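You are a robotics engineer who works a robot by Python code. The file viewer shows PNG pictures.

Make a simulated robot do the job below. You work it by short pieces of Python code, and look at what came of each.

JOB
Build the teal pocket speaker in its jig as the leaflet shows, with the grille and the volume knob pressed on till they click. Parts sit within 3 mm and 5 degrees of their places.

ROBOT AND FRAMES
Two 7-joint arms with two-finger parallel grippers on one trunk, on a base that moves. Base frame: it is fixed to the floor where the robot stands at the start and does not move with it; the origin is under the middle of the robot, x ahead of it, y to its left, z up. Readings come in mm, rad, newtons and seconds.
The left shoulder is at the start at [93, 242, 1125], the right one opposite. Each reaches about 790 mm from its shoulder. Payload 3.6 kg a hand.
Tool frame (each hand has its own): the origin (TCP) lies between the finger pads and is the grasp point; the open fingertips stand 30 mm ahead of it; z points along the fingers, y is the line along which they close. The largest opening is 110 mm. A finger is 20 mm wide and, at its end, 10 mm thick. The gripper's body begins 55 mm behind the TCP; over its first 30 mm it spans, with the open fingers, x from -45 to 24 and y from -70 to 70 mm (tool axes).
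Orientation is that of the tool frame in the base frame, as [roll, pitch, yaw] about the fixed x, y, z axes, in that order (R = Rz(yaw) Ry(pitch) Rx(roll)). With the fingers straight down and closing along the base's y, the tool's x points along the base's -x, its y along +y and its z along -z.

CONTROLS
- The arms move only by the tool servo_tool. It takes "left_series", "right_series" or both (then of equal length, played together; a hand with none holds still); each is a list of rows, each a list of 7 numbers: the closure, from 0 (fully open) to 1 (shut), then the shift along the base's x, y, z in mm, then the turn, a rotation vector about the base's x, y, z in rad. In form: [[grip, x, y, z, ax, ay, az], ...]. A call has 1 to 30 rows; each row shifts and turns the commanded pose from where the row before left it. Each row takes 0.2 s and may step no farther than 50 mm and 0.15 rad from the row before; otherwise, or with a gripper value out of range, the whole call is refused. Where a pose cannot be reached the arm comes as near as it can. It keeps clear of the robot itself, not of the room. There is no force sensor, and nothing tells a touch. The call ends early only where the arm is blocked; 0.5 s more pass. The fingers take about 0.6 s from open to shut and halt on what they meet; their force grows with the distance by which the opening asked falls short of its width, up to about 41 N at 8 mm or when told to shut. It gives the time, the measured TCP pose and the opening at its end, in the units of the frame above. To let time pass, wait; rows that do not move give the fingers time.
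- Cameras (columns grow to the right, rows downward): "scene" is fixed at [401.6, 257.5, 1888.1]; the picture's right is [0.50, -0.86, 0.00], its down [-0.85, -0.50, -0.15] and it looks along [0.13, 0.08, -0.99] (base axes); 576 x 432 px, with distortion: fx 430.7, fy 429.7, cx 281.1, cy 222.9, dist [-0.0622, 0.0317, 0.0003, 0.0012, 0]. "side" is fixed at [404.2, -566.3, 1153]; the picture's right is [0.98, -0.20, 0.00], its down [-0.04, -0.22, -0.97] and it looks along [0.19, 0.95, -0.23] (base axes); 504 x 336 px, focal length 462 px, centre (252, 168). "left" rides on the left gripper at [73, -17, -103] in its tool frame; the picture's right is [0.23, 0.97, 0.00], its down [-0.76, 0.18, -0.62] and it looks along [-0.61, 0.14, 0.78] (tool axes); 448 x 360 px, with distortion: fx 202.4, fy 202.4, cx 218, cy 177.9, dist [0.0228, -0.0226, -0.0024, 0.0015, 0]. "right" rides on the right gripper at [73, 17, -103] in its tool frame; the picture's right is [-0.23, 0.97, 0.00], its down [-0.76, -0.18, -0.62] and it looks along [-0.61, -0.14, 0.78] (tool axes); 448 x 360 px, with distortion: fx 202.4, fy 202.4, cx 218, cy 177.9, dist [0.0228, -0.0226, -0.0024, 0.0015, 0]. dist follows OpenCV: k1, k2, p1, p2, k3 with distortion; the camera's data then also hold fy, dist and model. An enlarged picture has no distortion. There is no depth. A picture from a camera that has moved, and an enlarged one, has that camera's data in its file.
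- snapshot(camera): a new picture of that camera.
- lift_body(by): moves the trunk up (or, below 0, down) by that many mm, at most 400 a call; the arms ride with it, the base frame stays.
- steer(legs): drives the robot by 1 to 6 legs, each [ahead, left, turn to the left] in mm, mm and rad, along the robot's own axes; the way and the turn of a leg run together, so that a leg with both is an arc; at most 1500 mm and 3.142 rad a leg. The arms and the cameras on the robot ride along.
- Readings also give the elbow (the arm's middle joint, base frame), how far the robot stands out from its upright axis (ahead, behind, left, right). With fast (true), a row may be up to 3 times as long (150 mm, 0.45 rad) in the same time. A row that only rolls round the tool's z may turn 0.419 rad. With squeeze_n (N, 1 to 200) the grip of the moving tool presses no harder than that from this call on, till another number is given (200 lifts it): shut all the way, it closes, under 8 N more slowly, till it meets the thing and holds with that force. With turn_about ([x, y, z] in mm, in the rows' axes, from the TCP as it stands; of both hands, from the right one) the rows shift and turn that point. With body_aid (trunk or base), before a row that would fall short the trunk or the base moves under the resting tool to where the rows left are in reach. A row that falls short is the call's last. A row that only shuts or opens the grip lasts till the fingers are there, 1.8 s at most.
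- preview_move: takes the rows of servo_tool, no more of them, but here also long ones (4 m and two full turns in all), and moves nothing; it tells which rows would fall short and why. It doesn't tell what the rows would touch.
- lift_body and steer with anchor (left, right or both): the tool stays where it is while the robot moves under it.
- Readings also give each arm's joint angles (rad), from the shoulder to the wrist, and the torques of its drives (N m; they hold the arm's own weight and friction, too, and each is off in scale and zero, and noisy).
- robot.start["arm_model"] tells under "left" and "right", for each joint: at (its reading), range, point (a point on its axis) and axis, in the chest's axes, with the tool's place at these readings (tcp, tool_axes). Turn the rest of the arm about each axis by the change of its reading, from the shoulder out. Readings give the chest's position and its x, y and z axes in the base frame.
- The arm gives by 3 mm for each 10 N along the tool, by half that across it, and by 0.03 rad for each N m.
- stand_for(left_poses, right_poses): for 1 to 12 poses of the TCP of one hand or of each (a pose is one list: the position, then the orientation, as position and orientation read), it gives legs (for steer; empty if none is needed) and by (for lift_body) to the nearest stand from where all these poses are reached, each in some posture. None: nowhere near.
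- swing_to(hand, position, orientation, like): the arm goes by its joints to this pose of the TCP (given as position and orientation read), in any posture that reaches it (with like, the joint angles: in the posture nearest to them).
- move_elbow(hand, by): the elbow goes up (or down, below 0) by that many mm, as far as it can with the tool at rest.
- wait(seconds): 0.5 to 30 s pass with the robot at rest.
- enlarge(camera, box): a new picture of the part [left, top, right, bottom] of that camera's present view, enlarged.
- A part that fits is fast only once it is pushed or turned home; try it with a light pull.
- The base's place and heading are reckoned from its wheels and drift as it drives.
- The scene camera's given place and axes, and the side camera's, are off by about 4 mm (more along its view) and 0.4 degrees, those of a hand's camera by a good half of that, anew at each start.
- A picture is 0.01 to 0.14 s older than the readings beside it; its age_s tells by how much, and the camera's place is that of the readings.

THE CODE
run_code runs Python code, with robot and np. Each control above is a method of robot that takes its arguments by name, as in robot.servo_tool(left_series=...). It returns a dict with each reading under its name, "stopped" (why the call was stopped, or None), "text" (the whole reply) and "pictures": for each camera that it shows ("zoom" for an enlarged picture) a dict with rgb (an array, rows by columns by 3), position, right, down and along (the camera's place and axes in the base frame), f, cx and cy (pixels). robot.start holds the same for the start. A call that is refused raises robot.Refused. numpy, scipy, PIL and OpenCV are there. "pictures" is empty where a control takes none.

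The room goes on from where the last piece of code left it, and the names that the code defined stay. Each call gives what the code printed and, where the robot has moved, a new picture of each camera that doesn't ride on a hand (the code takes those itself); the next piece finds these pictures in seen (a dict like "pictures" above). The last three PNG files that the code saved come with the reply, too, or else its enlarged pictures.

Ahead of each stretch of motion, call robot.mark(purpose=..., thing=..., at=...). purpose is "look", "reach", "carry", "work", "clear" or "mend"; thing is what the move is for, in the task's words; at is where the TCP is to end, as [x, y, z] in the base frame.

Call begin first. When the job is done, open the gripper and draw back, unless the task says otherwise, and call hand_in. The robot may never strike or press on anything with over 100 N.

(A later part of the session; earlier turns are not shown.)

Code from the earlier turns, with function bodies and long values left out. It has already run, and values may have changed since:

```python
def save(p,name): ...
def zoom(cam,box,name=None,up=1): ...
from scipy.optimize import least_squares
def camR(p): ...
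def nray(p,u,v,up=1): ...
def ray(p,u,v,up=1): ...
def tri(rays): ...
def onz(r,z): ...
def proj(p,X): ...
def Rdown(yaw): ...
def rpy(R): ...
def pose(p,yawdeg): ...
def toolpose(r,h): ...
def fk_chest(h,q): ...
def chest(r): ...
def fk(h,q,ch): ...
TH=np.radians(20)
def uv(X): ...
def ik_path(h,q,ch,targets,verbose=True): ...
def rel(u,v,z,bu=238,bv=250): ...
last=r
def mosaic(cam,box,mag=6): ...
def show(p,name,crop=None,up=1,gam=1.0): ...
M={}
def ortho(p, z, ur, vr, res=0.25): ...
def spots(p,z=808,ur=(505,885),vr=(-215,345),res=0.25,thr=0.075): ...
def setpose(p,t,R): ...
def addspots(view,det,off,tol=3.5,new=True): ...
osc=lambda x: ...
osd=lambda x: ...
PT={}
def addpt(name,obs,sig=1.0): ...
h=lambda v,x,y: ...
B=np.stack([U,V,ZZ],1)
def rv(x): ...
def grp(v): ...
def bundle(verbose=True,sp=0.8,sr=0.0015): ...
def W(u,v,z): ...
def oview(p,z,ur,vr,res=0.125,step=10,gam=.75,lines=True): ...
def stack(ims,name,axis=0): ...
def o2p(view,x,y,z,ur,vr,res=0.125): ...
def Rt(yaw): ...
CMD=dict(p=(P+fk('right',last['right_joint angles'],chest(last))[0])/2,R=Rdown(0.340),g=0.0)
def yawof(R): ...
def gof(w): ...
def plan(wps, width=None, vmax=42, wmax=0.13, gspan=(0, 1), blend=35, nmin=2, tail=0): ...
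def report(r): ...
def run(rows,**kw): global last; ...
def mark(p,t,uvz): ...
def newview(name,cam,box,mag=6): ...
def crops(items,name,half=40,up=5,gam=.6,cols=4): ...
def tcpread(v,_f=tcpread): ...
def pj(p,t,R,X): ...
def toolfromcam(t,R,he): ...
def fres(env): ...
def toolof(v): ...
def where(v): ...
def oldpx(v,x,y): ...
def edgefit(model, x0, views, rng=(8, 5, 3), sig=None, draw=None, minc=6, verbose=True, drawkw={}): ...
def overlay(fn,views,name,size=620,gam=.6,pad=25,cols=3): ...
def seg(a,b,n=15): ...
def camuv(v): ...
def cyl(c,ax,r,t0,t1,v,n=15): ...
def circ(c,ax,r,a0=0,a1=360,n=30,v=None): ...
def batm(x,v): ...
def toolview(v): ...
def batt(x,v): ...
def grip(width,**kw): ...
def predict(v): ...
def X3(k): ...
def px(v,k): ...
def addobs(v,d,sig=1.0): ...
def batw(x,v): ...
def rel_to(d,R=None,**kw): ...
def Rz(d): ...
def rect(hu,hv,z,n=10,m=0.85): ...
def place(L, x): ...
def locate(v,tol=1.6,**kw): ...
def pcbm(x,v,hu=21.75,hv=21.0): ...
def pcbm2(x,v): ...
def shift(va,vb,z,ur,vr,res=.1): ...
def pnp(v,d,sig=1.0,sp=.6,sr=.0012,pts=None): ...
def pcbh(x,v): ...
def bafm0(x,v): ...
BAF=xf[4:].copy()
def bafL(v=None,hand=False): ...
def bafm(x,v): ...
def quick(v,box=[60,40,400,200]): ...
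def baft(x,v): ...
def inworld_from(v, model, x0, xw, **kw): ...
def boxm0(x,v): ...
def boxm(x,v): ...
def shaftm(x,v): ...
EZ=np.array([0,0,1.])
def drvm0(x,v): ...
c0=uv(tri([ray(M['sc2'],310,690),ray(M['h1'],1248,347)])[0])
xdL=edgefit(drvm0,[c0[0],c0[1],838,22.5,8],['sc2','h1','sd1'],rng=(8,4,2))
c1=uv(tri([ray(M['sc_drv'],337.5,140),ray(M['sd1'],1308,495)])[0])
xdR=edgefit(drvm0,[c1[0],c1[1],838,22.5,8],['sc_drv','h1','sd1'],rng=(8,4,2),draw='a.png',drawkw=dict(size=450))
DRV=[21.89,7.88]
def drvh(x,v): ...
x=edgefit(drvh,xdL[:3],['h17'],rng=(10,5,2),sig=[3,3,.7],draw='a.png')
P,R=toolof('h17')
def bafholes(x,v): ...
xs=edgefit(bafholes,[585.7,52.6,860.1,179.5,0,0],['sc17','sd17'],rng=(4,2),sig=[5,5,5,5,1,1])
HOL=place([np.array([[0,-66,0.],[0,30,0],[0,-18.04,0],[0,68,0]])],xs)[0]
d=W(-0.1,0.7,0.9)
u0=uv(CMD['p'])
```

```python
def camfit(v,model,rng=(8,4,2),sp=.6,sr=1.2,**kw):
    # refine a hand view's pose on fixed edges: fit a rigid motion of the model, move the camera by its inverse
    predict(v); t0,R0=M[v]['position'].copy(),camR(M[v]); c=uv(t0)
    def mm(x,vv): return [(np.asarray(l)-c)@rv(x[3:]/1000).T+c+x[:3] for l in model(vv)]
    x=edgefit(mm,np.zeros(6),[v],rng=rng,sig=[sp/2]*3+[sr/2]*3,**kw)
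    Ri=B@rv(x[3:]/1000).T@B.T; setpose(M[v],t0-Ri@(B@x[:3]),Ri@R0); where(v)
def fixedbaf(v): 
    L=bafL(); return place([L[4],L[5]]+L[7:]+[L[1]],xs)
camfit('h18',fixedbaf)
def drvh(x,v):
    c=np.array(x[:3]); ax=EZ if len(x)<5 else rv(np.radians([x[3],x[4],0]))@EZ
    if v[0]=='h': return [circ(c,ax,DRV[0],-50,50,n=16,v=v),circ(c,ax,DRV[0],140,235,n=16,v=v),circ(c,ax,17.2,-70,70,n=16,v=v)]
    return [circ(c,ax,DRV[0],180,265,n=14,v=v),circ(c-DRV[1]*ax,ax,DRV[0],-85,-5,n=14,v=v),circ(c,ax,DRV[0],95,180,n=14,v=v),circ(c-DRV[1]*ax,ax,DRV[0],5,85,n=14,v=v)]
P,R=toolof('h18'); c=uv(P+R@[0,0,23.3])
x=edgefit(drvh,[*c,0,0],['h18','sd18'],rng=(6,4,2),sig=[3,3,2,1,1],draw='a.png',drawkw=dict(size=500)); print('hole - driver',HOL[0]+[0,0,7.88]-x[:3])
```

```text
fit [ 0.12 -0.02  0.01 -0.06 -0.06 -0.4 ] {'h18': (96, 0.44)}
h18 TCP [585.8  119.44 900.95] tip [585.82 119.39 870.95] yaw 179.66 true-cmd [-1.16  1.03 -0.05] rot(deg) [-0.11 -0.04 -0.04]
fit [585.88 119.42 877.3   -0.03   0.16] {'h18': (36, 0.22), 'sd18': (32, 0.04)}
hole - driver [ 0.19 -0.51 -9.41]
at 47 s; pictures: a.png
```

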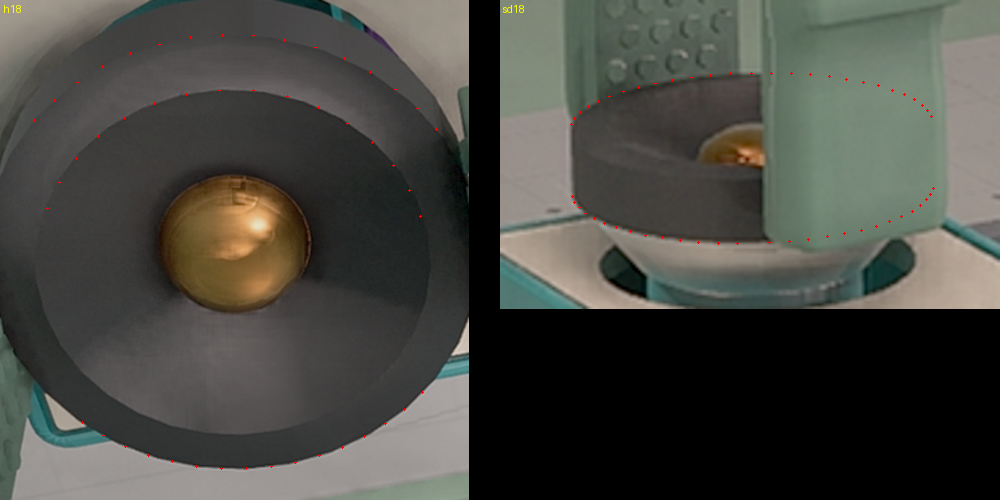

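```python
run(rel_to([0.2,-0.5,-9.3],vmax=6))
mark('clear','left driver',(586,119,930))
grip(54)
u0=uv(CMD['p'])
mark('reach','right driver',(679.1,-186.9,863.4))
run(plan([((u0[0],u0[1],938),None),((679.5,-187,930),Rt(-90.5)),((679.5,-187,863.9),None)],blend=22,vmax=40,width=60,gspan=(.2,.6),tail=1))
newview('h19','right',[20,20,340,230]); predict('h19')
x=edgefit(drvh,xdR[:3],['h19'],rng=(10,5,2),sig=[3,3,.7]); P,R=toolof('h19'); print('centre - tip',x-uv(P+30*R[:,2])); where('h19')
newview('sc19','scene',[258,205,354,277]); newview('sd19','side',[195,190,290,260])
show(M['h19'],'a.png',gam=.6,up=.6); show(M['sd19'],'b.png',up=1.8,gam=.7)
```

```text
t=48.2 stop=None cmd [587.16 117.91 891.7 ] yaw 179.7 | read-cmd [ 0.38  1.11 -0.3 ] fk-cmd [-1.1  -0.46  0.08] rot(deg) [-0.15  0.   -0.1 ] w 42.6
   q [1.721, 0.723, -1.681, 2.313, -2.265, 1.805, 1.03] tau [11.45, 0.76, 6.65, 0.52, 0.13, -0.09, -0.05] chest [187.7, 344.9, 1129.4]
t=48.8 stop=None cmd [587.16 117.91 891.7 ] yaw 179.7 | read-cmd [0.93 0.28 0.6 ] fk-cmd [ 0.13 -0.17  1.06] rot(deg) [-0.15  0.   -0.1 ] w 53.6
   q [1.723, 0.723, -1.679, 2.311, -2.264, 1.805, 1.028] tau [11.59, -0.41, 6.52, 0.52, 0.04, 0.02, -0.03] chest [187.7, 345.0, 1129.4]
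t=52.8 stop=None cmd [ 679.5 -187.   863.9] yaw -90.5 | read-cmd [ 0.62  1.07 -1.4 ] fk-cmd [-0.25  1.56 -0.21] rot(deg) [ 0.17  0.2  -0.06] w 59.9
   q [1.908, 1.309, -1.965, 1.761, -2.042, 1.555, -1.58] tau [10.39, -0.49, 7.53, -0.55, 0.04, -0.01, -0.04] chest [187.7, 345.2, 1130.9]
fit [ 678.95 -187.13  839.9 ] {'h19': (44, 0.25)}
centre - tip [-0.18 -1.73  6.84]
h19 TCP [ 679.23 -185.48  863.06] tip [ 679.13 -185.41  833.06] yaw -90.62 true-cmd [-0.27  1.52 -0.84] rot(deg) [ 0.13  0.19 -0.12]
at 53 s; pictures: scene, side, a.png, b.png
```

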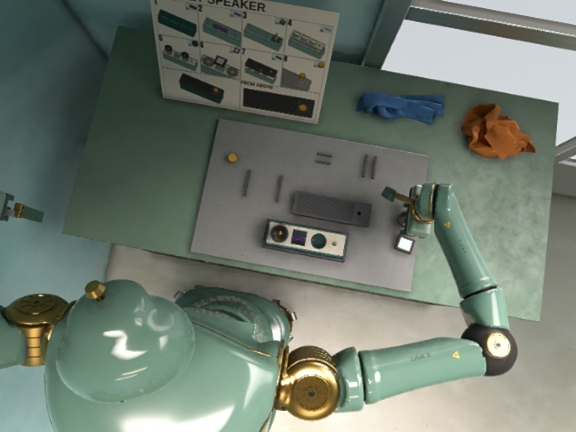

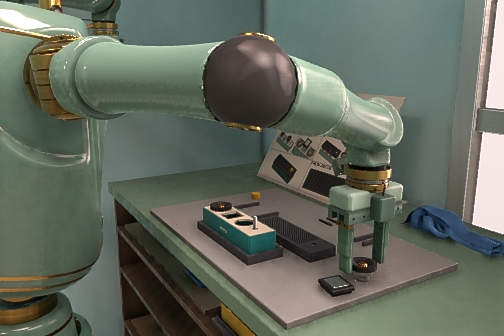

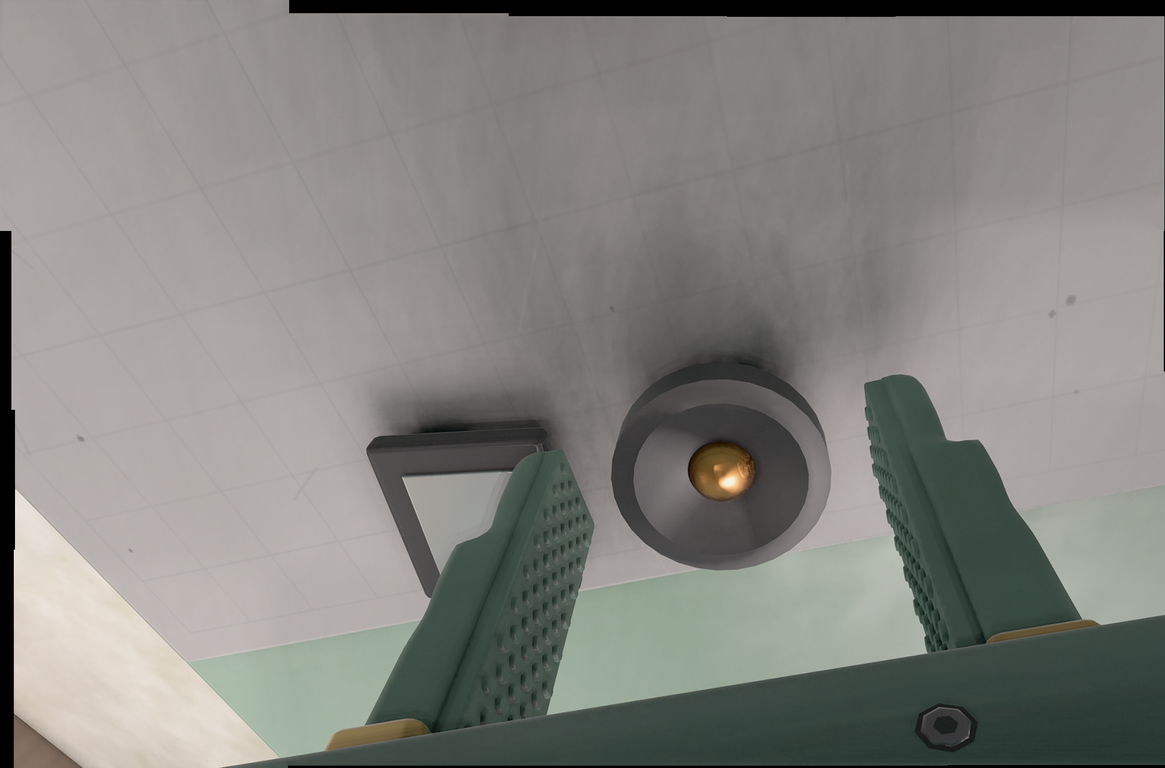

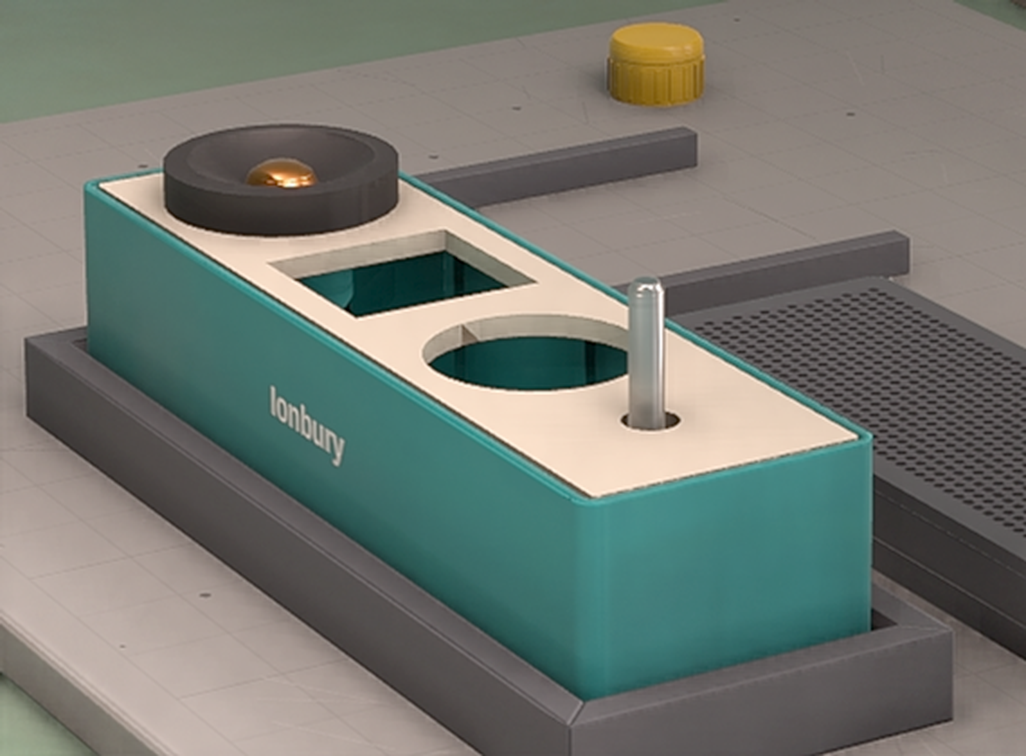

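```python
d=W(-0.1,-1.5,0.3)
run([[gof(52),*map(float,d),0,0,0],[1,0,0,0,0,0,0]],squeeze_n=20)
mark('carry','right driver',(HOL[1][0],HOL[1][1],891.3))
u0=uv(CMD['p'])
run(plan([((u0[0],u0[1],950),None),((HOL[1][0],HOL[1][1]-.5,952),None),((HOL[1][0],HOL[1][1]-.5,902),None)],blend=20,vmax=36,tail=1))
newview('h20','right',[100,0,340,220]); predict('h20'); newview('sd20','side',[205,185,289,241])
def fixedbaf(v): 
    L=bafL(); return place(L[7:]+[L[0][8:22],L[1][8:22]],xs)
camfit('h20',fixedbaf)
P,R=toolof('h20'); c=uv(P+R@[0,0,23.3])
x=edgefit(drvh,[*c,0,0],['h20','sd20'],rng=(6,4,2),sig=[3,3,2,1,1]); print('hole - driver',HOL[1]+[0,0,7.88]-x[:3])
show(M['h20'],'a.png',gam=.6,up=.6); show(M['sd20'],'b.png',up=1.6,gam=.7)
```

```text
t=54.1 stop=None cmd [ 679.4 -188.5  864.2] yaw -90.5 | read-cmd [ 0.54  2.64 -0.1 ] fk-cmd [-0.79  1.65  0.47] rot(deg) [ 0.11 -0.26 -0.12] w 42.6
   q [1.909, 1.318, -1.962, 1.766, -2.044, 1.552, -1.581] tau [8.87, -1.03, 6.83, -0.36, 0.03, 0.19, -0.04] chest [187.7, 345.3, 1130.8]
t=57.0 stop=None cmd [585.32  22.42 902.  ] yaw -90.5 | read-cmd [-0.77  1.28  0.  ] fk-cmd [-0.31  1.28  0.76] rot(deg) [ 0.12  0.09 -0.12] w 42.5
   q [1.941, 1.066, -1.878, 2.395, -2.145, 1.679, -0.757] tau [8.96, -1.03, 6.4, -0.67, 0.06, -0.14, -0.09] chest [189.4, 345.4, 1127.4]
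fit [ 0.17 -0.3  -0.25 -0.18 -0.15 -0.21] {'h20': (67, 0.58)}
h20 TCP [584.65  24.16 902.2 ] tip [584.58  24.21 872.2 ] yaw -90.57 true-cmd [-0.67  1.74  0.2 ] rot(deg) [ 0.09  0.13 -0.07]
fit [584.61  23.93 877.78  -0.1   -0.17] {'h20': (45, 0.23), 'sd20': (43, 0.26)}
hole - driver [ 0.72 -1.01 -9.88]
at 57 s; pictures: scene, side, a.png, b.png
```

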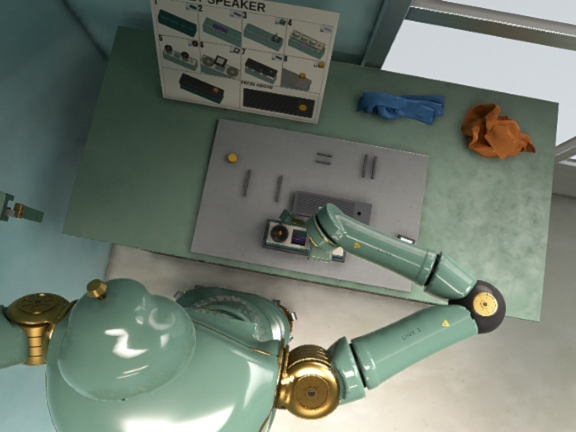

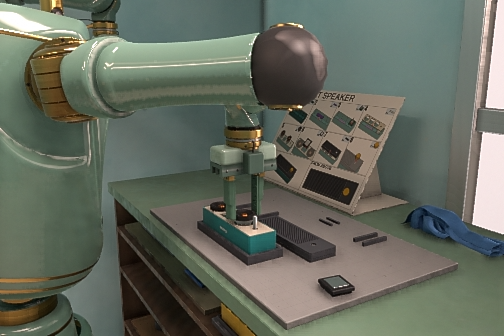

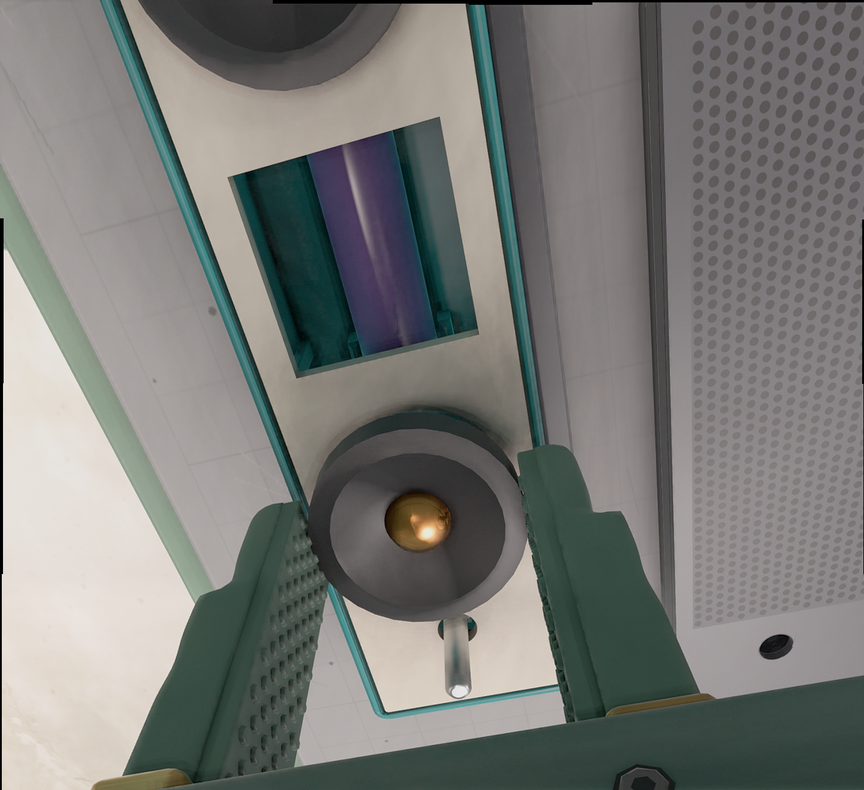

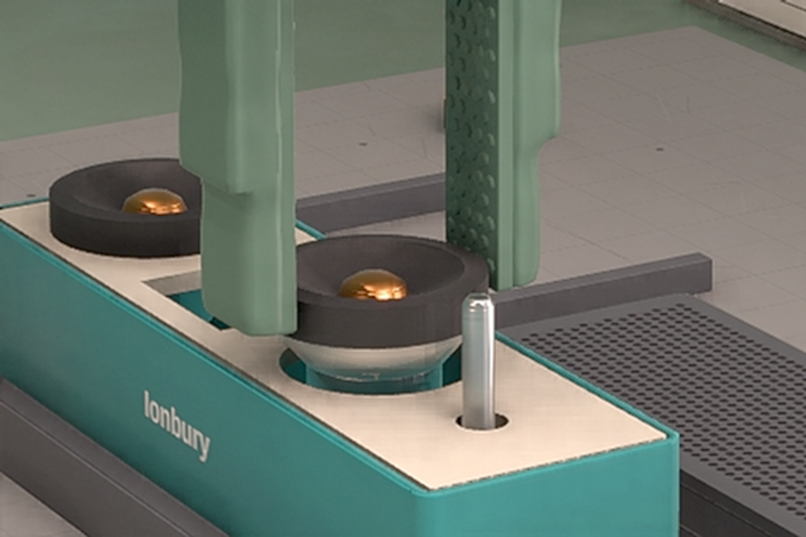

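```python
run(rel_to([0.7,-1.0,-9.7],vmax=6))
mark('clear','right driver',(585.3,23,930))
grip(54)
newview('sd21','side',[300,255,384,311]); newview('sc21','scene',[360,205,456,277])
def radm0(x,v):
    hu,hv,pu,pv,pz,t=x[4:10]; cam=Rz(-x[3])@(camuv(v)-x[:3]); L=rect(pu,pv,pz)
    sgn={'sd21':(-1,-1),'sc_drv':(-1,1),'h1':(-1,1),'h19':(1,1)}[v]
    for s in(1,-1):
        z=-t if s==sgn[0] else 0; L.append(seg([s*hu,-17,z],[s*hu,17,z]))
        z=-t if s==sgn[1] else 0; L.append(seg([-15,s*hv,z],[15,s*hv,z]))
    return place(L,x[:4])
xr=edgefit(radm0,[618.6,-194,824,-10,19.1,21.1,12.9,14.8,1.3,5.5],['sc_drv','h1','sd21'],rng=(6,3,2),draw='a.png',drawkw=dict(size=550))
show(M['sd21'],'b.png',crop=(90,100,350,270),up=5,gam=.45)
z=zoom('scene',[196,48,244,84]); show(z,'c.png',up=2,gam=.6)
```

```text
t=58.2 stop=None cmd [586.02  21.42 892.3 ] yaw -90.5 | read-cmd [ 0.13  1.7  -0.3 ] fk-cmd [0.43 0.8  1.13] rot(deg) [ 0.12  0.09 -0.12] w 42.5
   q [1.918, 1.066, -1.89, 2.386, -2.168, 1.66, -0.752] tau [8.97, -1.02, 6.41, -0.35, 0.0, -0.13, -0.03] chest [189.4, 345.4, 1127.4]
t=58.8 stop=None cmd [586.02  21.42 892.3 ] yaw -90.5 | read-cmd [-0.44  1.59 -0.8 ] fk-cmd [-0.37  1.4   0.6 ] rot(deg) [ 0.12  0.09 -0.12] w 53.6
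   q [1.916, 1.066, -1.89, 2.388, -2.168, 1.658, -0.75] tau [9.44, 0.16, 6.44, -0.08, 0.08, -0.05, -0.07] chest [189.4, 345.5, 1127.4]
fit [ 618.51 -193.7   824.07  -10.28   19.63   21.69   12.92   14.92    1.74    5.4 ] {'sc_drv': (87, 0.27), 'h1': (100, 0.24), 'sd21': (100, 0.47)}
at 59 s; pictures: scene, side, a.png, b.png, c.png
```

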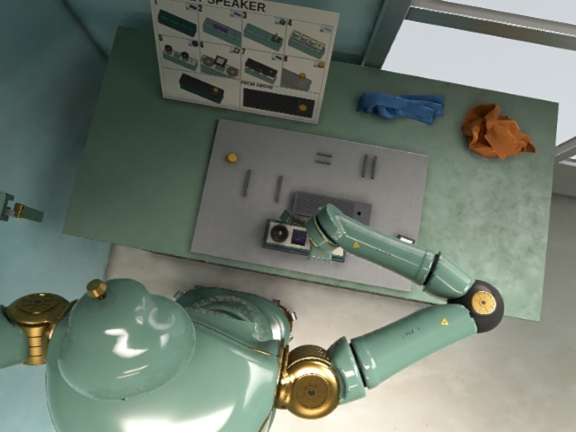

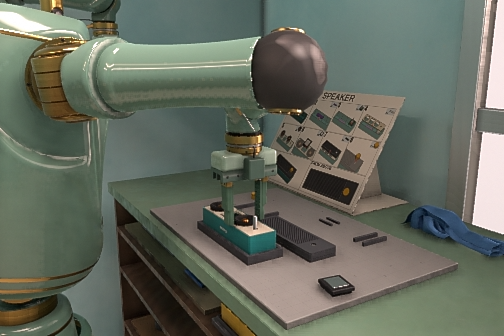

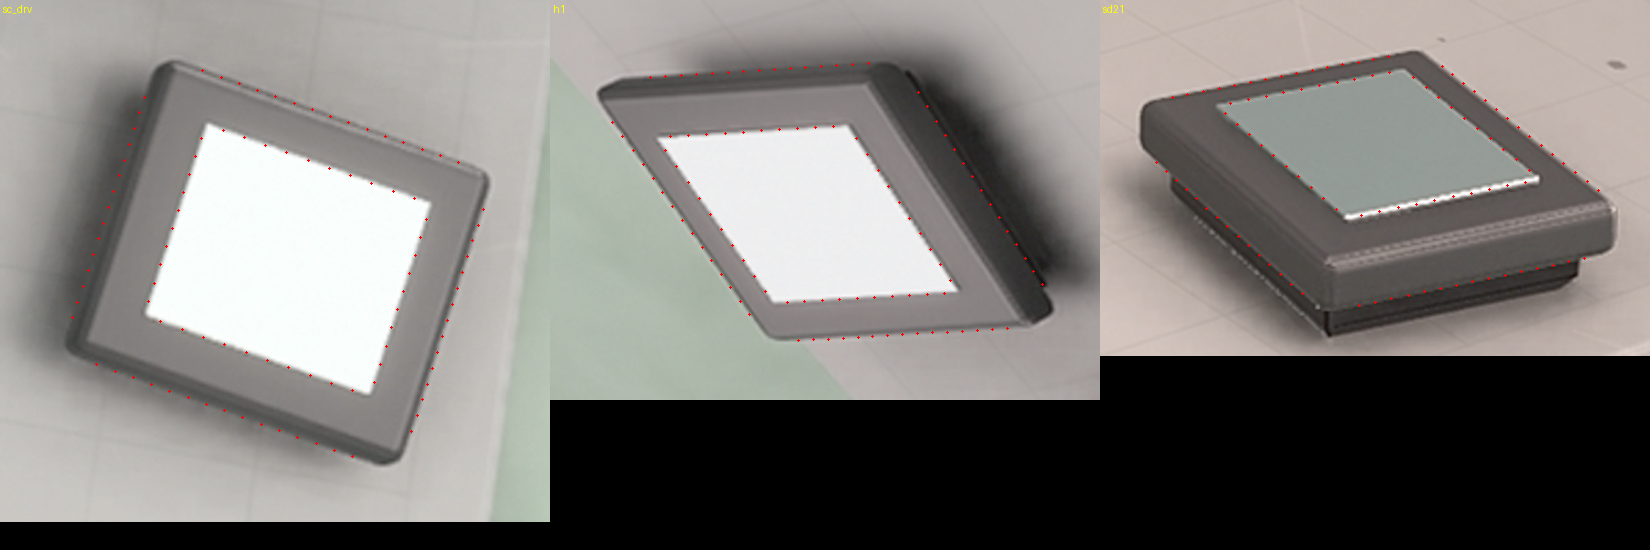

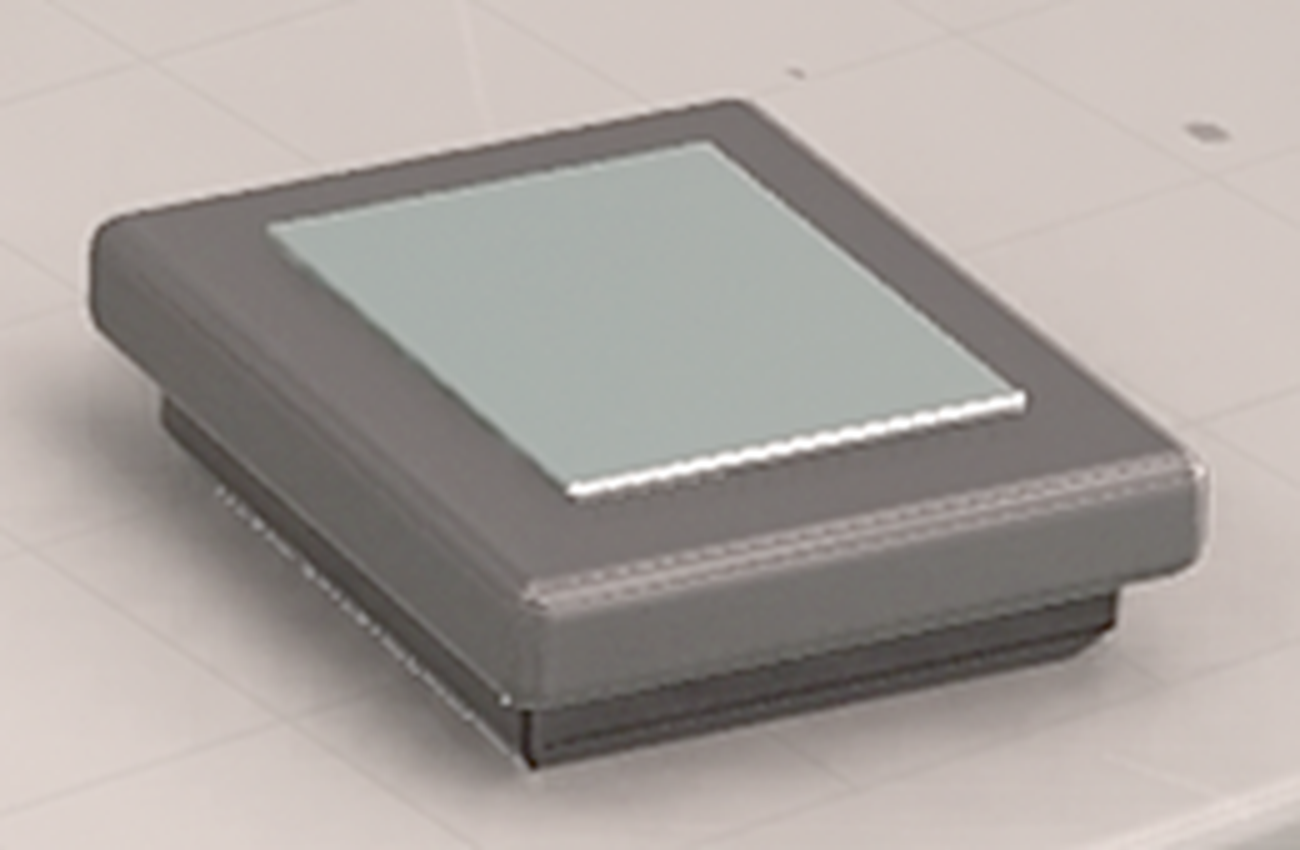

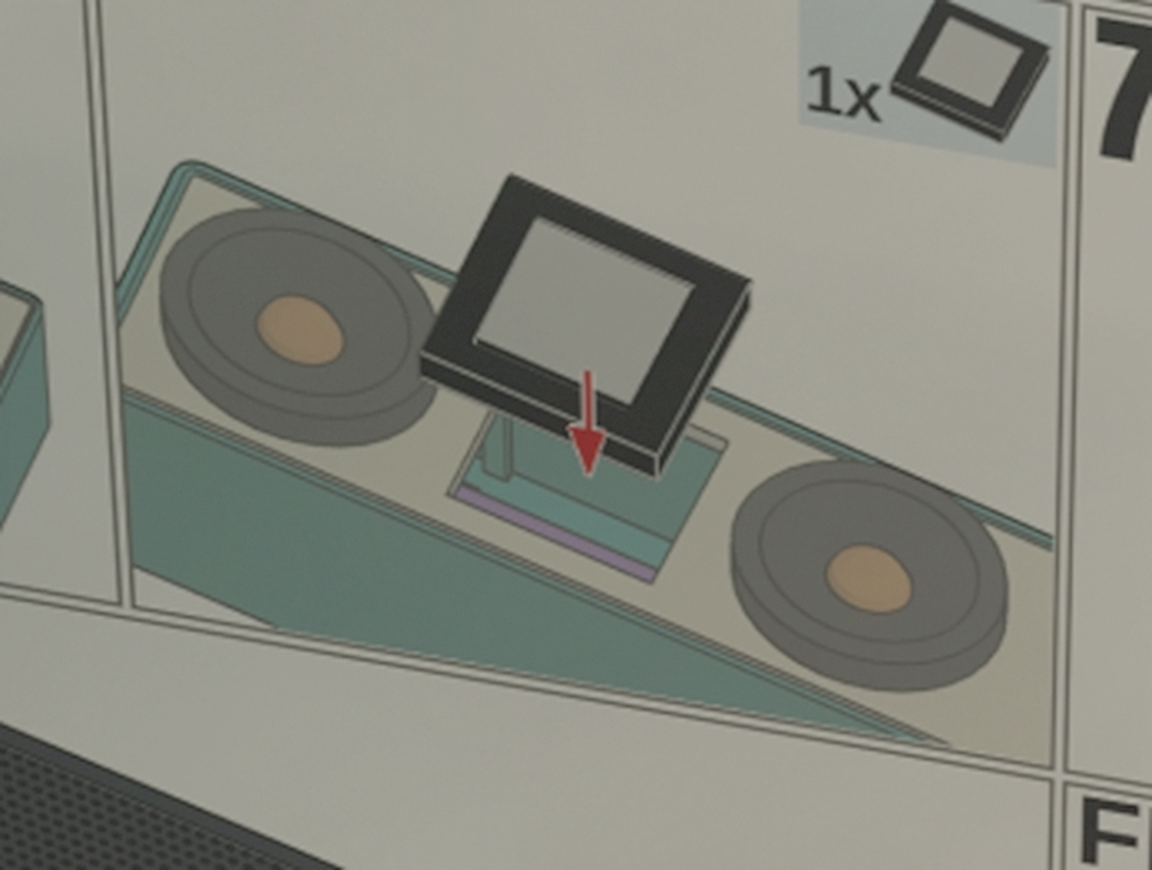

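```python
def f(b):
    C=place([np.array([[-b[0],b[1],b[2]],[-b[0],-b[1],b[2]],[b[0],-b[1],b[2]]])],xr[:4])[0]
    q=proj(M['sd21'],C@B.T); t=np.array([[160,428],[528,745],[1116,622]])/5+[90-.4,100-.4]
    return (q-t).ravel()
s=least_squares(f,[16,17,-10]); print('boss half sizes',s.x,s.fun)
u0=uv(CMD['p'])
rows=plan([((u0[0],u0[1],935),None),((618.7,-194.8,925),Rt(-10.3)),((618.7,-194.8,850),None)],blend=22,vmax=40,width=58,gspan=(.2,.6),tail=1)
print(len(rows),robot.preview_move(right_series=rows)['text'])
ik_path.yaw=np.degrees(TH)-90.5
ik_path('right',last['right_joint angles'],chest(last),[('rad',W(618.7,-194.8,850),20-10.3)]);
```

```text
boss half sizes [16.86 17.78 -9.79] [ 0.7  -0.92 -0.85  0.53 -0.05  0.35]
17 every row is in reach
rad        yaw    10 err    0.0 q [ 1.8   1.51 -1.87  1.97 -2.14  1.57 -2.96] elbow [ 435. -153. 1116.]
at 59 s; pictures: scene, side
```

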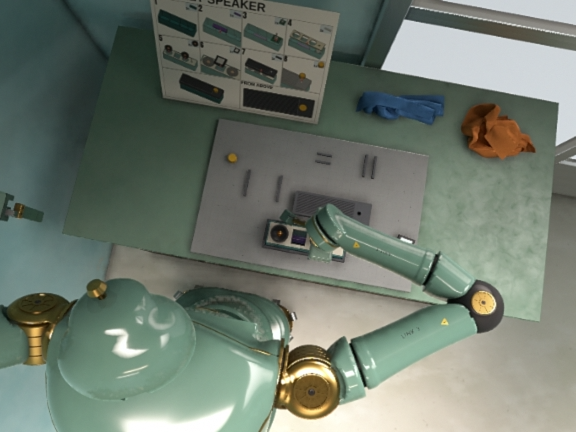

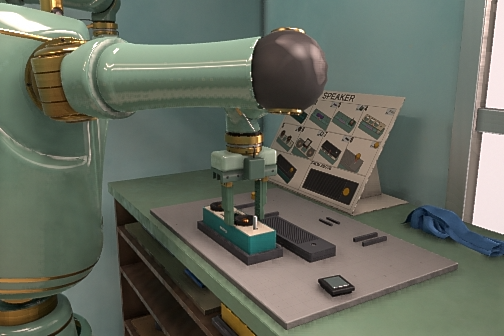

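```python
rows=plan([((u0[0],u0[1],938),None),((618.9,-194.6,925),Rt(-190.3)),((618.9,-194.6,850),None)],blend=22,vmax=40,width=58,gspan=(.2,.6),tail=1)
mark('reach','radiator',(618.5,-193.7,849.6))
run(rows)
newview('h22','right',[100,40,340,210]); predict('h22')
def radh(x,v): 
    L=rect(12.92,14.92,0)
    return place(L,x)
x=edgefit(radh,[xr[0],xr[1],xr[2]+xr[8],xr[3]],['h22'],rng=(12,5,2),sig=[3,3,1,2],draw='a.png',drawkw=dict(size=500,pad=120)); P,R=toolof('h22'); print('centre - tip',x[:3]-uv(P+30*R[:,2]),'yaw',x[3]-yawof(R)); where('h22')
newview('sc22','scene',[258,205,354,277]); newview('sd22','side',[195,190,290,260])
show(M['sd22'],'b.png',up=1.6,gam=.7)
```

```text
t=63.0 stop=None cmd [ 618.9 -194.6  850. ] yaw 169.7 | read-cmd [-1.22  0.54  1.3 ] fk-cmd [-1.08  1.75  1.46] rot(deg) [-0.27 -0.01 -0.19] w 57.6
   q [1.763, 1.511, -1.827, 1.976, -2.15, 1.58, 0.183] tau [7.12, 0.29, 7.21, 0.77, 0.03, -0.16, -0.05] chest [189.3, 345.3, 1127.4]
fit [ 619.3  -193.87  826.    -10.16] {'h22': (40, 0.24)}
centre - tip [ 1.48 -0.63  5.19] yaw -179.7177132389277
h22 TCP [ 617.85 -193.14  850.81] tip [ 617.82 -193.24  820.81] yaw 169.56 true-cmd [-1.05  1.46  0.81] rot(deg) [-0.2   0.05 -0.14]
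at 63 s; pictures: scene, side, a.png, b.png
```

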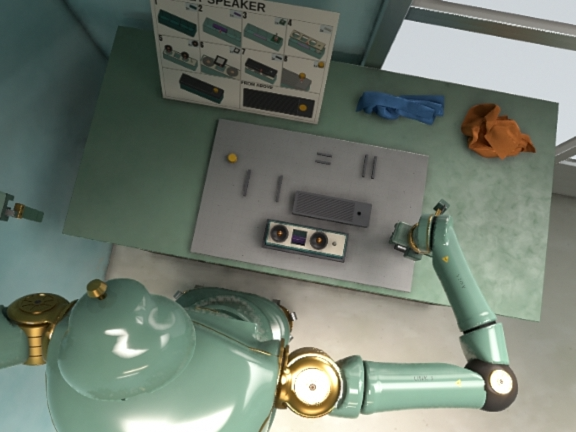

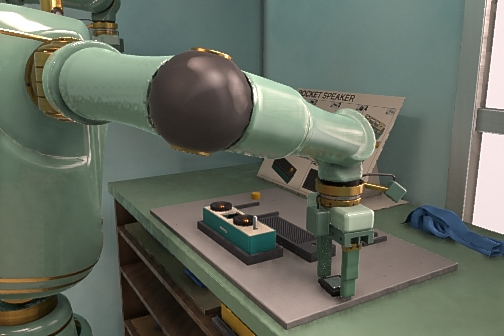

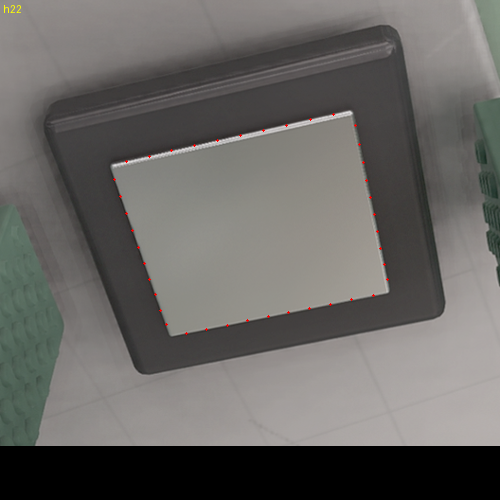

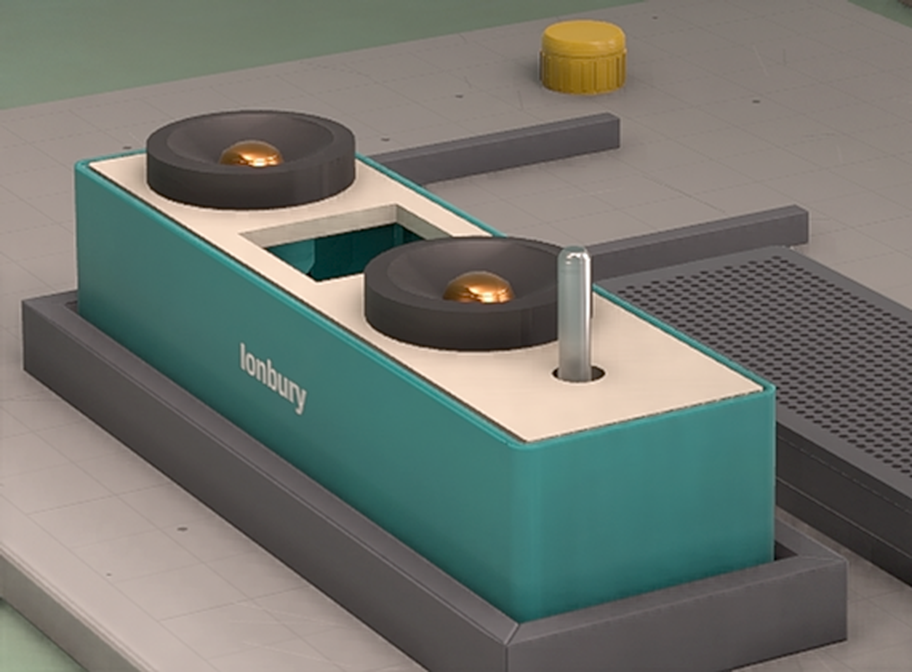

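```python
xs=edgefit(lambda x,v:place(bafL()[7:]+[bafL()[4]],x),xs,['sc22','sd22'],rng=(3,2),sig=[1,1,.3,.3,.1,.1])
HOL=place([np.array([[0,-66,0.],[0,30,0],[0,-18.04,0],[0,68,0]])],xs)[0]; print(HOL)
d=W(1.3,-0.5,-1.0)
run([[gof(51),*map(float,d),0,0,0.004],[1,0,0,0,0,0,0]],squeeze_n=25)
mark('carry','radiator',(HOL[2][0],HOL[2][1],891))
u0=uv(CMD['p'])
run(plan([((u0[0],u0[1],935),None),((HOL[2][0]+.4,HOL[2][1]-1,938),Rt(-90.4)),((HOL[2][0]+.4,HOL[2][1]-1,901.5),None)],blend=20,vmax=38,tail=1))
newview('h23','right',[100,0,380,220]); newview('sd23','side',[195,185,279,241]); locate('h23',tol=2)
show(M['h23'],'a.png',gam=.6,up=.7); show(M['sd23'],'b.png',up=2,gam=.7)
```

```text
fit [585.97  52.47 859.99 179.37  -0.01   0.12] {'sc22': (56, 0.14), 'sd22': (47, 0.16)}
[[586.69 118.47 859.97]
 [585.64  22.48 860.  ]
 [586.16  70.51 859.99]
 [585.22 -15.52 860.  ]]
t=64.0 stop=None cmd [ 620.2 -195.1  849. ] yaw 169.93 | read-cmd [-1.38  1.26  1.  ] fk-cmd [-0.41  1.6   1.62] rot(deg) [-0.17 -0.09  0.04] w 42.9
   q [1.761, 1.506, -1.827, 1.969, -2.15, 1.576, 0.18] tau [6.05, 0.77, 6.57, 0.01, 0.03, -0.01, -0.06] chest [189.4, 345.4, 1127.4]
t=68.3 stop=None cmd [586.56  69.51 901.5 ] yaw -90.4 | read-cmd [-1.5   0.61  1.  ] fk-cmd [-1.43  1.09  0.97] rot(deg) [0.11 0.03 0.12] w 42.9
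   q [1.892, 0.89, -1.843, 2.37, -2.152, 1.665, -0.602] tau [10.57, 0.31, 7.15, 0.38, -0.06, -0.01, -0.01] chest [187.5, 345.4, 1131.7]
spots 2 2
at 68 s; pictures: scene, side, a.png, b.png
```

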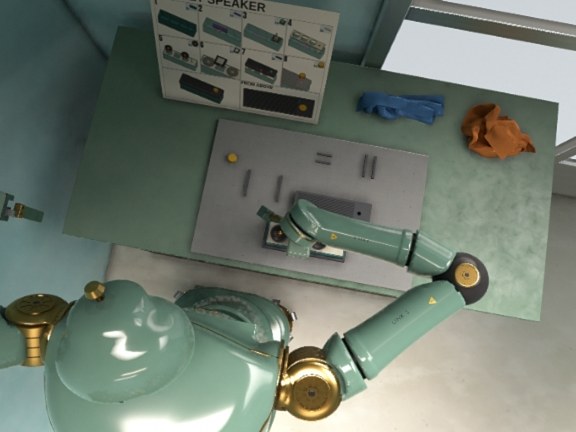

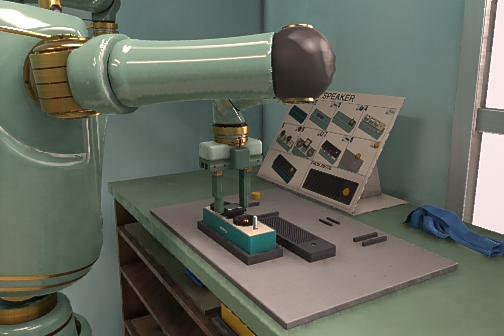

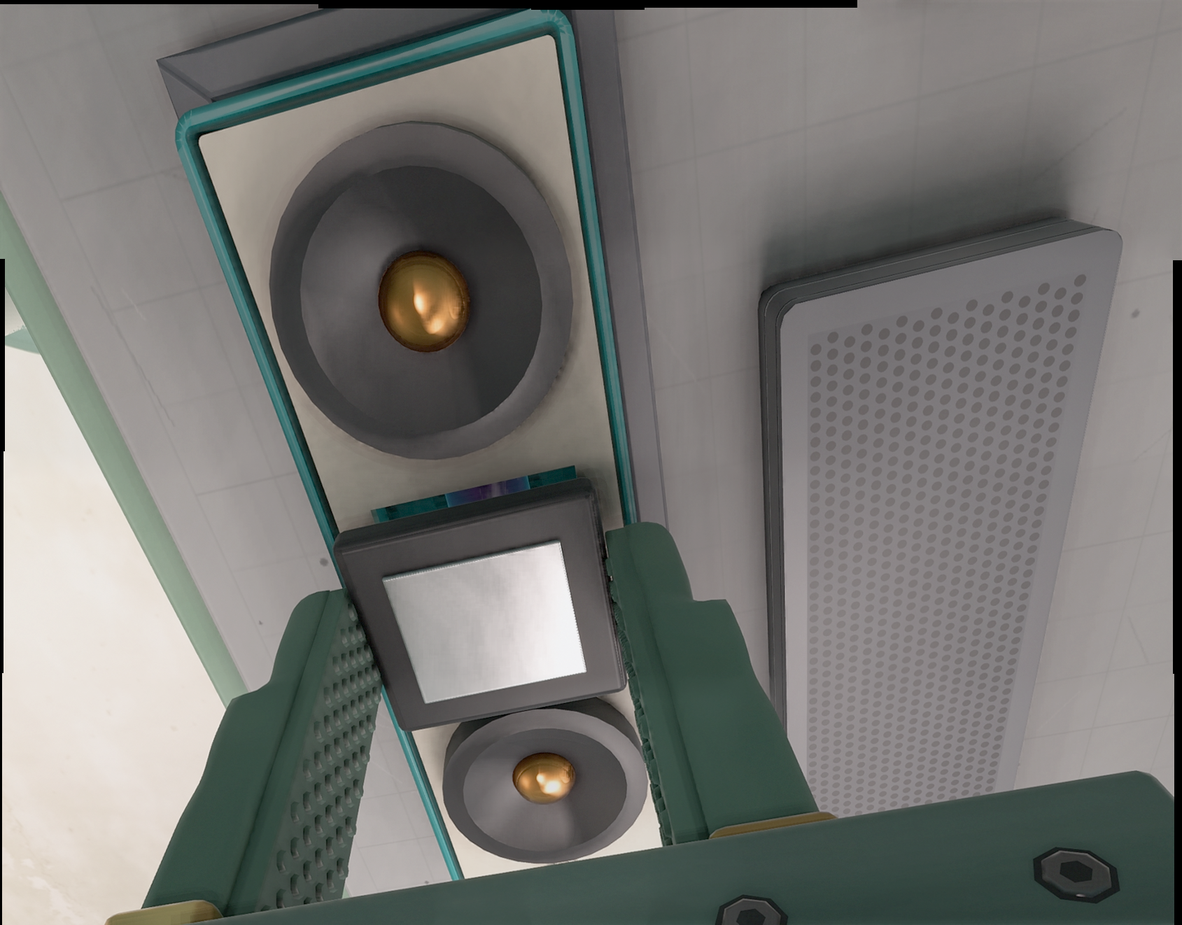

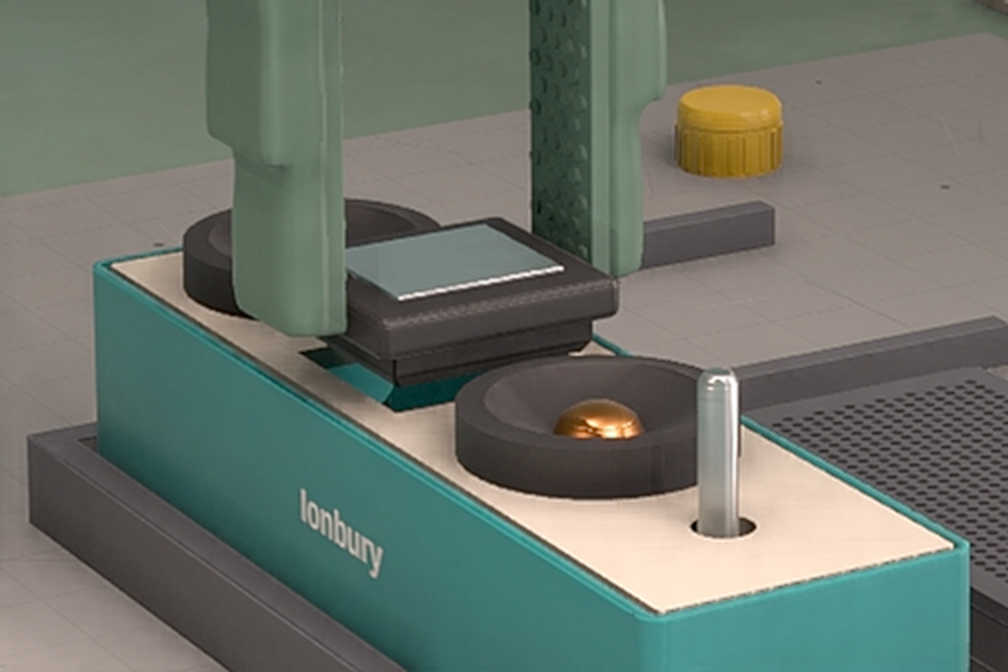

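```python
def fixedbaf(v):
    hu,hv=BAF[0],BAF[1]
    return place([seg([hu,-88,0],[hu,-40,0],25),seg([-hu,-88,0],[-hu,-45,0],25),seg([-22,-hv,0],[22,-hv,0],20),seg([-16,-35.32,0],[16,-35.32,0],20)],xs)
camfit('h23',fixedbaf,rng=(6,3,2))
P,R=toolof('h23'); c=uv(P+R@[0,0,24.3])
x=edgefit(radh,[*c,89.6,0,0],['h23','sd23'],rng=(8,4,2),sig=[3,3,2,2,1,1],draw='a.png',drawkw=dict(size=500,pad=60)); print('hole - rad',HOL[2]+[0,0,7.2]-x[:3],'yaw',xs[3]-90-x[3])
print('hole corners seen',uv(onz(ray(M['h23'],372/.7,510/.7),860)),uv(onz(ray(M['h23'],575/.7,466/.7),860)),place([np.array([[18.27,-35.32,0],[-18.27,-35.32,0]])],xs)[0])
```

```text
fit [ 0.05  0.16 -0.65  0.01 -0.07 -1.17] {'h23': (90, 0.03)}
h23 TCP [585.24  70.45 902.44] tip [585.25  70.5  872.44] yaw -90.18 true-cmd [-1.33  0.94  0.94] rot(deg) [ 0.1  -0.03  0.22]
fit [585.23  69.65 877.48  89.78   1.12   0.14] {'h23': (40, 0.24), 'sd23': (36, 0.26)}
hole - rad [  0.94   0.86 -10.3 ] yaw -0.4121500115889347
hole corners seen [568.25  87.96 860.  ] [604.81  87.41 860.  ] [[568.09  87.99 860.02]
 [604.62  87.59 859.94]]
at 68 s; pictures: a.png
```

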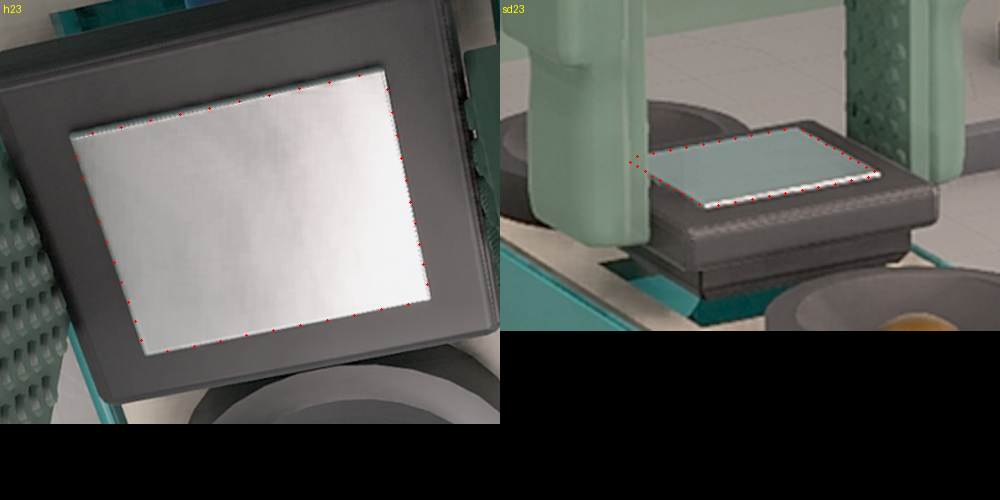

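```python
u0=uv(CMD['p'])
run(plan([(tuple(u0+[0.9,0.65,-1.5]),Rt(-90.85)),(tuple(u0+[0.9,0.65,-10.1]),None)],vmax=4.5,blend=1))
newview('h24','right',[100,0,380,220]); newview('sd24','side',[195,185,279,241])
camfit('h24',fixedbaf,rng=(6,3,2))
P,R=toolof('h24'); c=uv(P+R@[0,0,24.9])
x=edgefit(radh,[*c,89.4,0,0],['h24','sd24'],rng=(8,4,2),sig=[3,3,2,2,1,1]); print('hole - rad',HOL[2]+[0,0,7.2]-x[:3],'yaw',xs[3]-90-x[3])
show(M['sd24'],'b.png',up=2,gam=.7)
```

```text
t=69.6 stop=None cmd [587.46  70.16 891.4 ] yaw -90.85 | read-cmd [-0.08  1.35  0.5 ] fk-cmd [-0.22  1.8   1.46] rot(deg) [ 0.06 -0.09  0.17] w 42.9
   q [1.868, 0.88, -1.854, 2.356, -2.175, 1.649, -0.585] tau [10.41, -1.0, 6.02, 0.18, -0.15, -0.01, -0.04] chest [187.4, 345.4, 1131.7]
fit [ 0.26 -0.16 -0.58 -0.11 -0.06 -0.23] {'h24': (70, 0.22)}
h24 TCP [586.51  71.92 892.93] tip [586.54  71.98 862.93] yaw -90.71 true-cmd [-0.96  1.76  1.53] rot(deg) [ 0.11 -0.07  0.14]
fit [586.53  71.19 868.1   89.29   1.12   0.03] {'h24': (40, 0.2), 'sd24': (37, 0.44)}
hole - rad [-0.36 -0.68 -0.92] yaw 0.08698783969468593
at 70 s; pictures: scene, side, b.png
```

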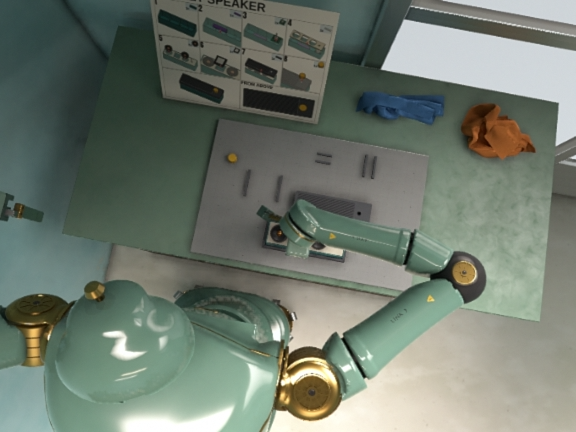

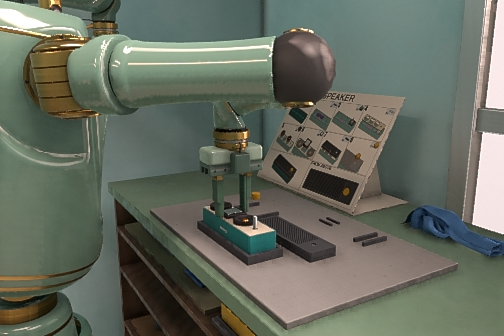

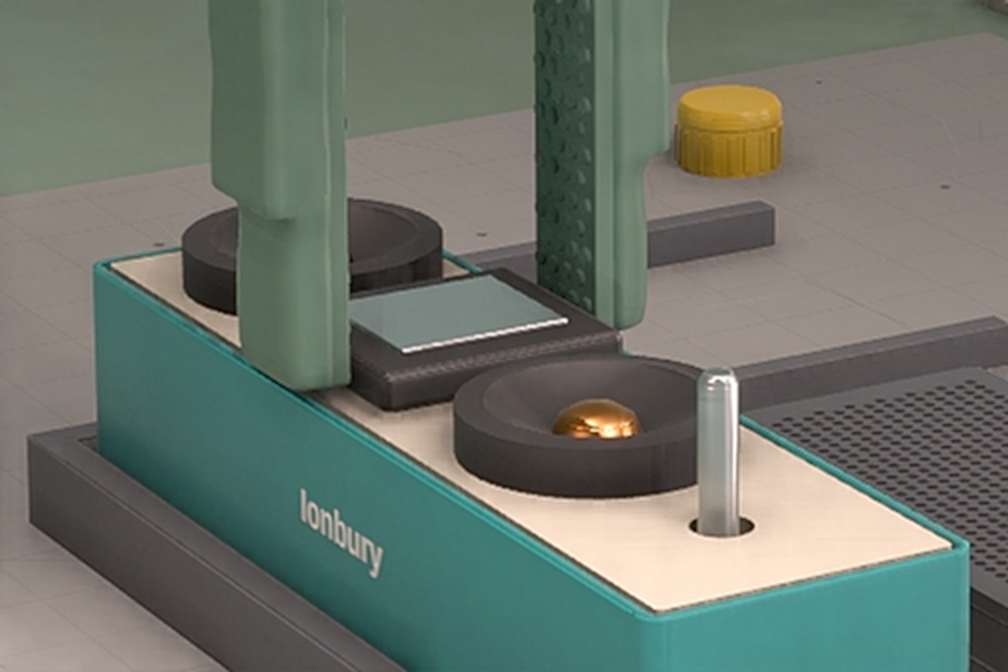

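```python
mark('clear','radiator',(586.2,70.5,920))
grip(54)
def grm0(x,v):
    hu,hv,t,vh,rh=x[4:9]; cam=camuv(v)-np.array([680,0,828]); L=[circ(np.array([0,vh,0]),EZ,rh,n=20)]
    for s in(1,-1):
        z=-t if s*cam[0]>30 else 0; L.append(seg([s*hu,-88,z],[s*hu,88,z],30))
        z=-t if s*cam[1]>97 else 0; L.append(seg([-24,s*hv,z],[24,s*hv,z]))
    return place(L,x[:4])
print(uv(tri([ray(M['sc2'],1044.5,626),ray(M['h1'],576,803),ray(M['sd1'],1011,385)])[0]),PT['gdot1'])
h=uv(tri([ray(M['sc2'],1044.5,626),ray(M['h1'],576,803),ray(M['sd1'],1011,385)])[0])
xg=edgefit(grm0,[h[0]+.7,h[1]+68,h[2],-0.6,30.3,97.5,16,-68,4.8],['sc2','h1','sd1'],rng=(7,4,2),draw='a.png',drawkw=dict(size=640))
show(M['sd1'],'b.png',crop=(860,340,1160,510),up=4,gam=.55)
```

```text
t=70.1 stop=None cmd [587.46  70.16 891.4 ] yaw -90.85 | read-cmd [0.27 1.44 0.1 ] fk-cmd [-0.09  1.66  1.2 ] rot(deg) [-0.06 -0.09  0.17] w 53.9
   q [1.868, 0.88, -1.855, 2.356, -2.176, 1.649, -0.585] tau [9.95, -0.19, 6.48, 0.45, 0.02, -0.08, -0.03] chest [187.5, 345.5, 1131.7]
[675.14 -68.65 829.88] [700.65  88.53 830.08]
fit [675.96  -0.67 830.    -0.72  29.96  97.03  17.94 -68.02   4.87] {'sc2': (95, 0.03), 'h1': (72, 0.03), 'sd1': (98, 0.03)}
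at 70 s; pictures: scene, side, a.png, b.png
```

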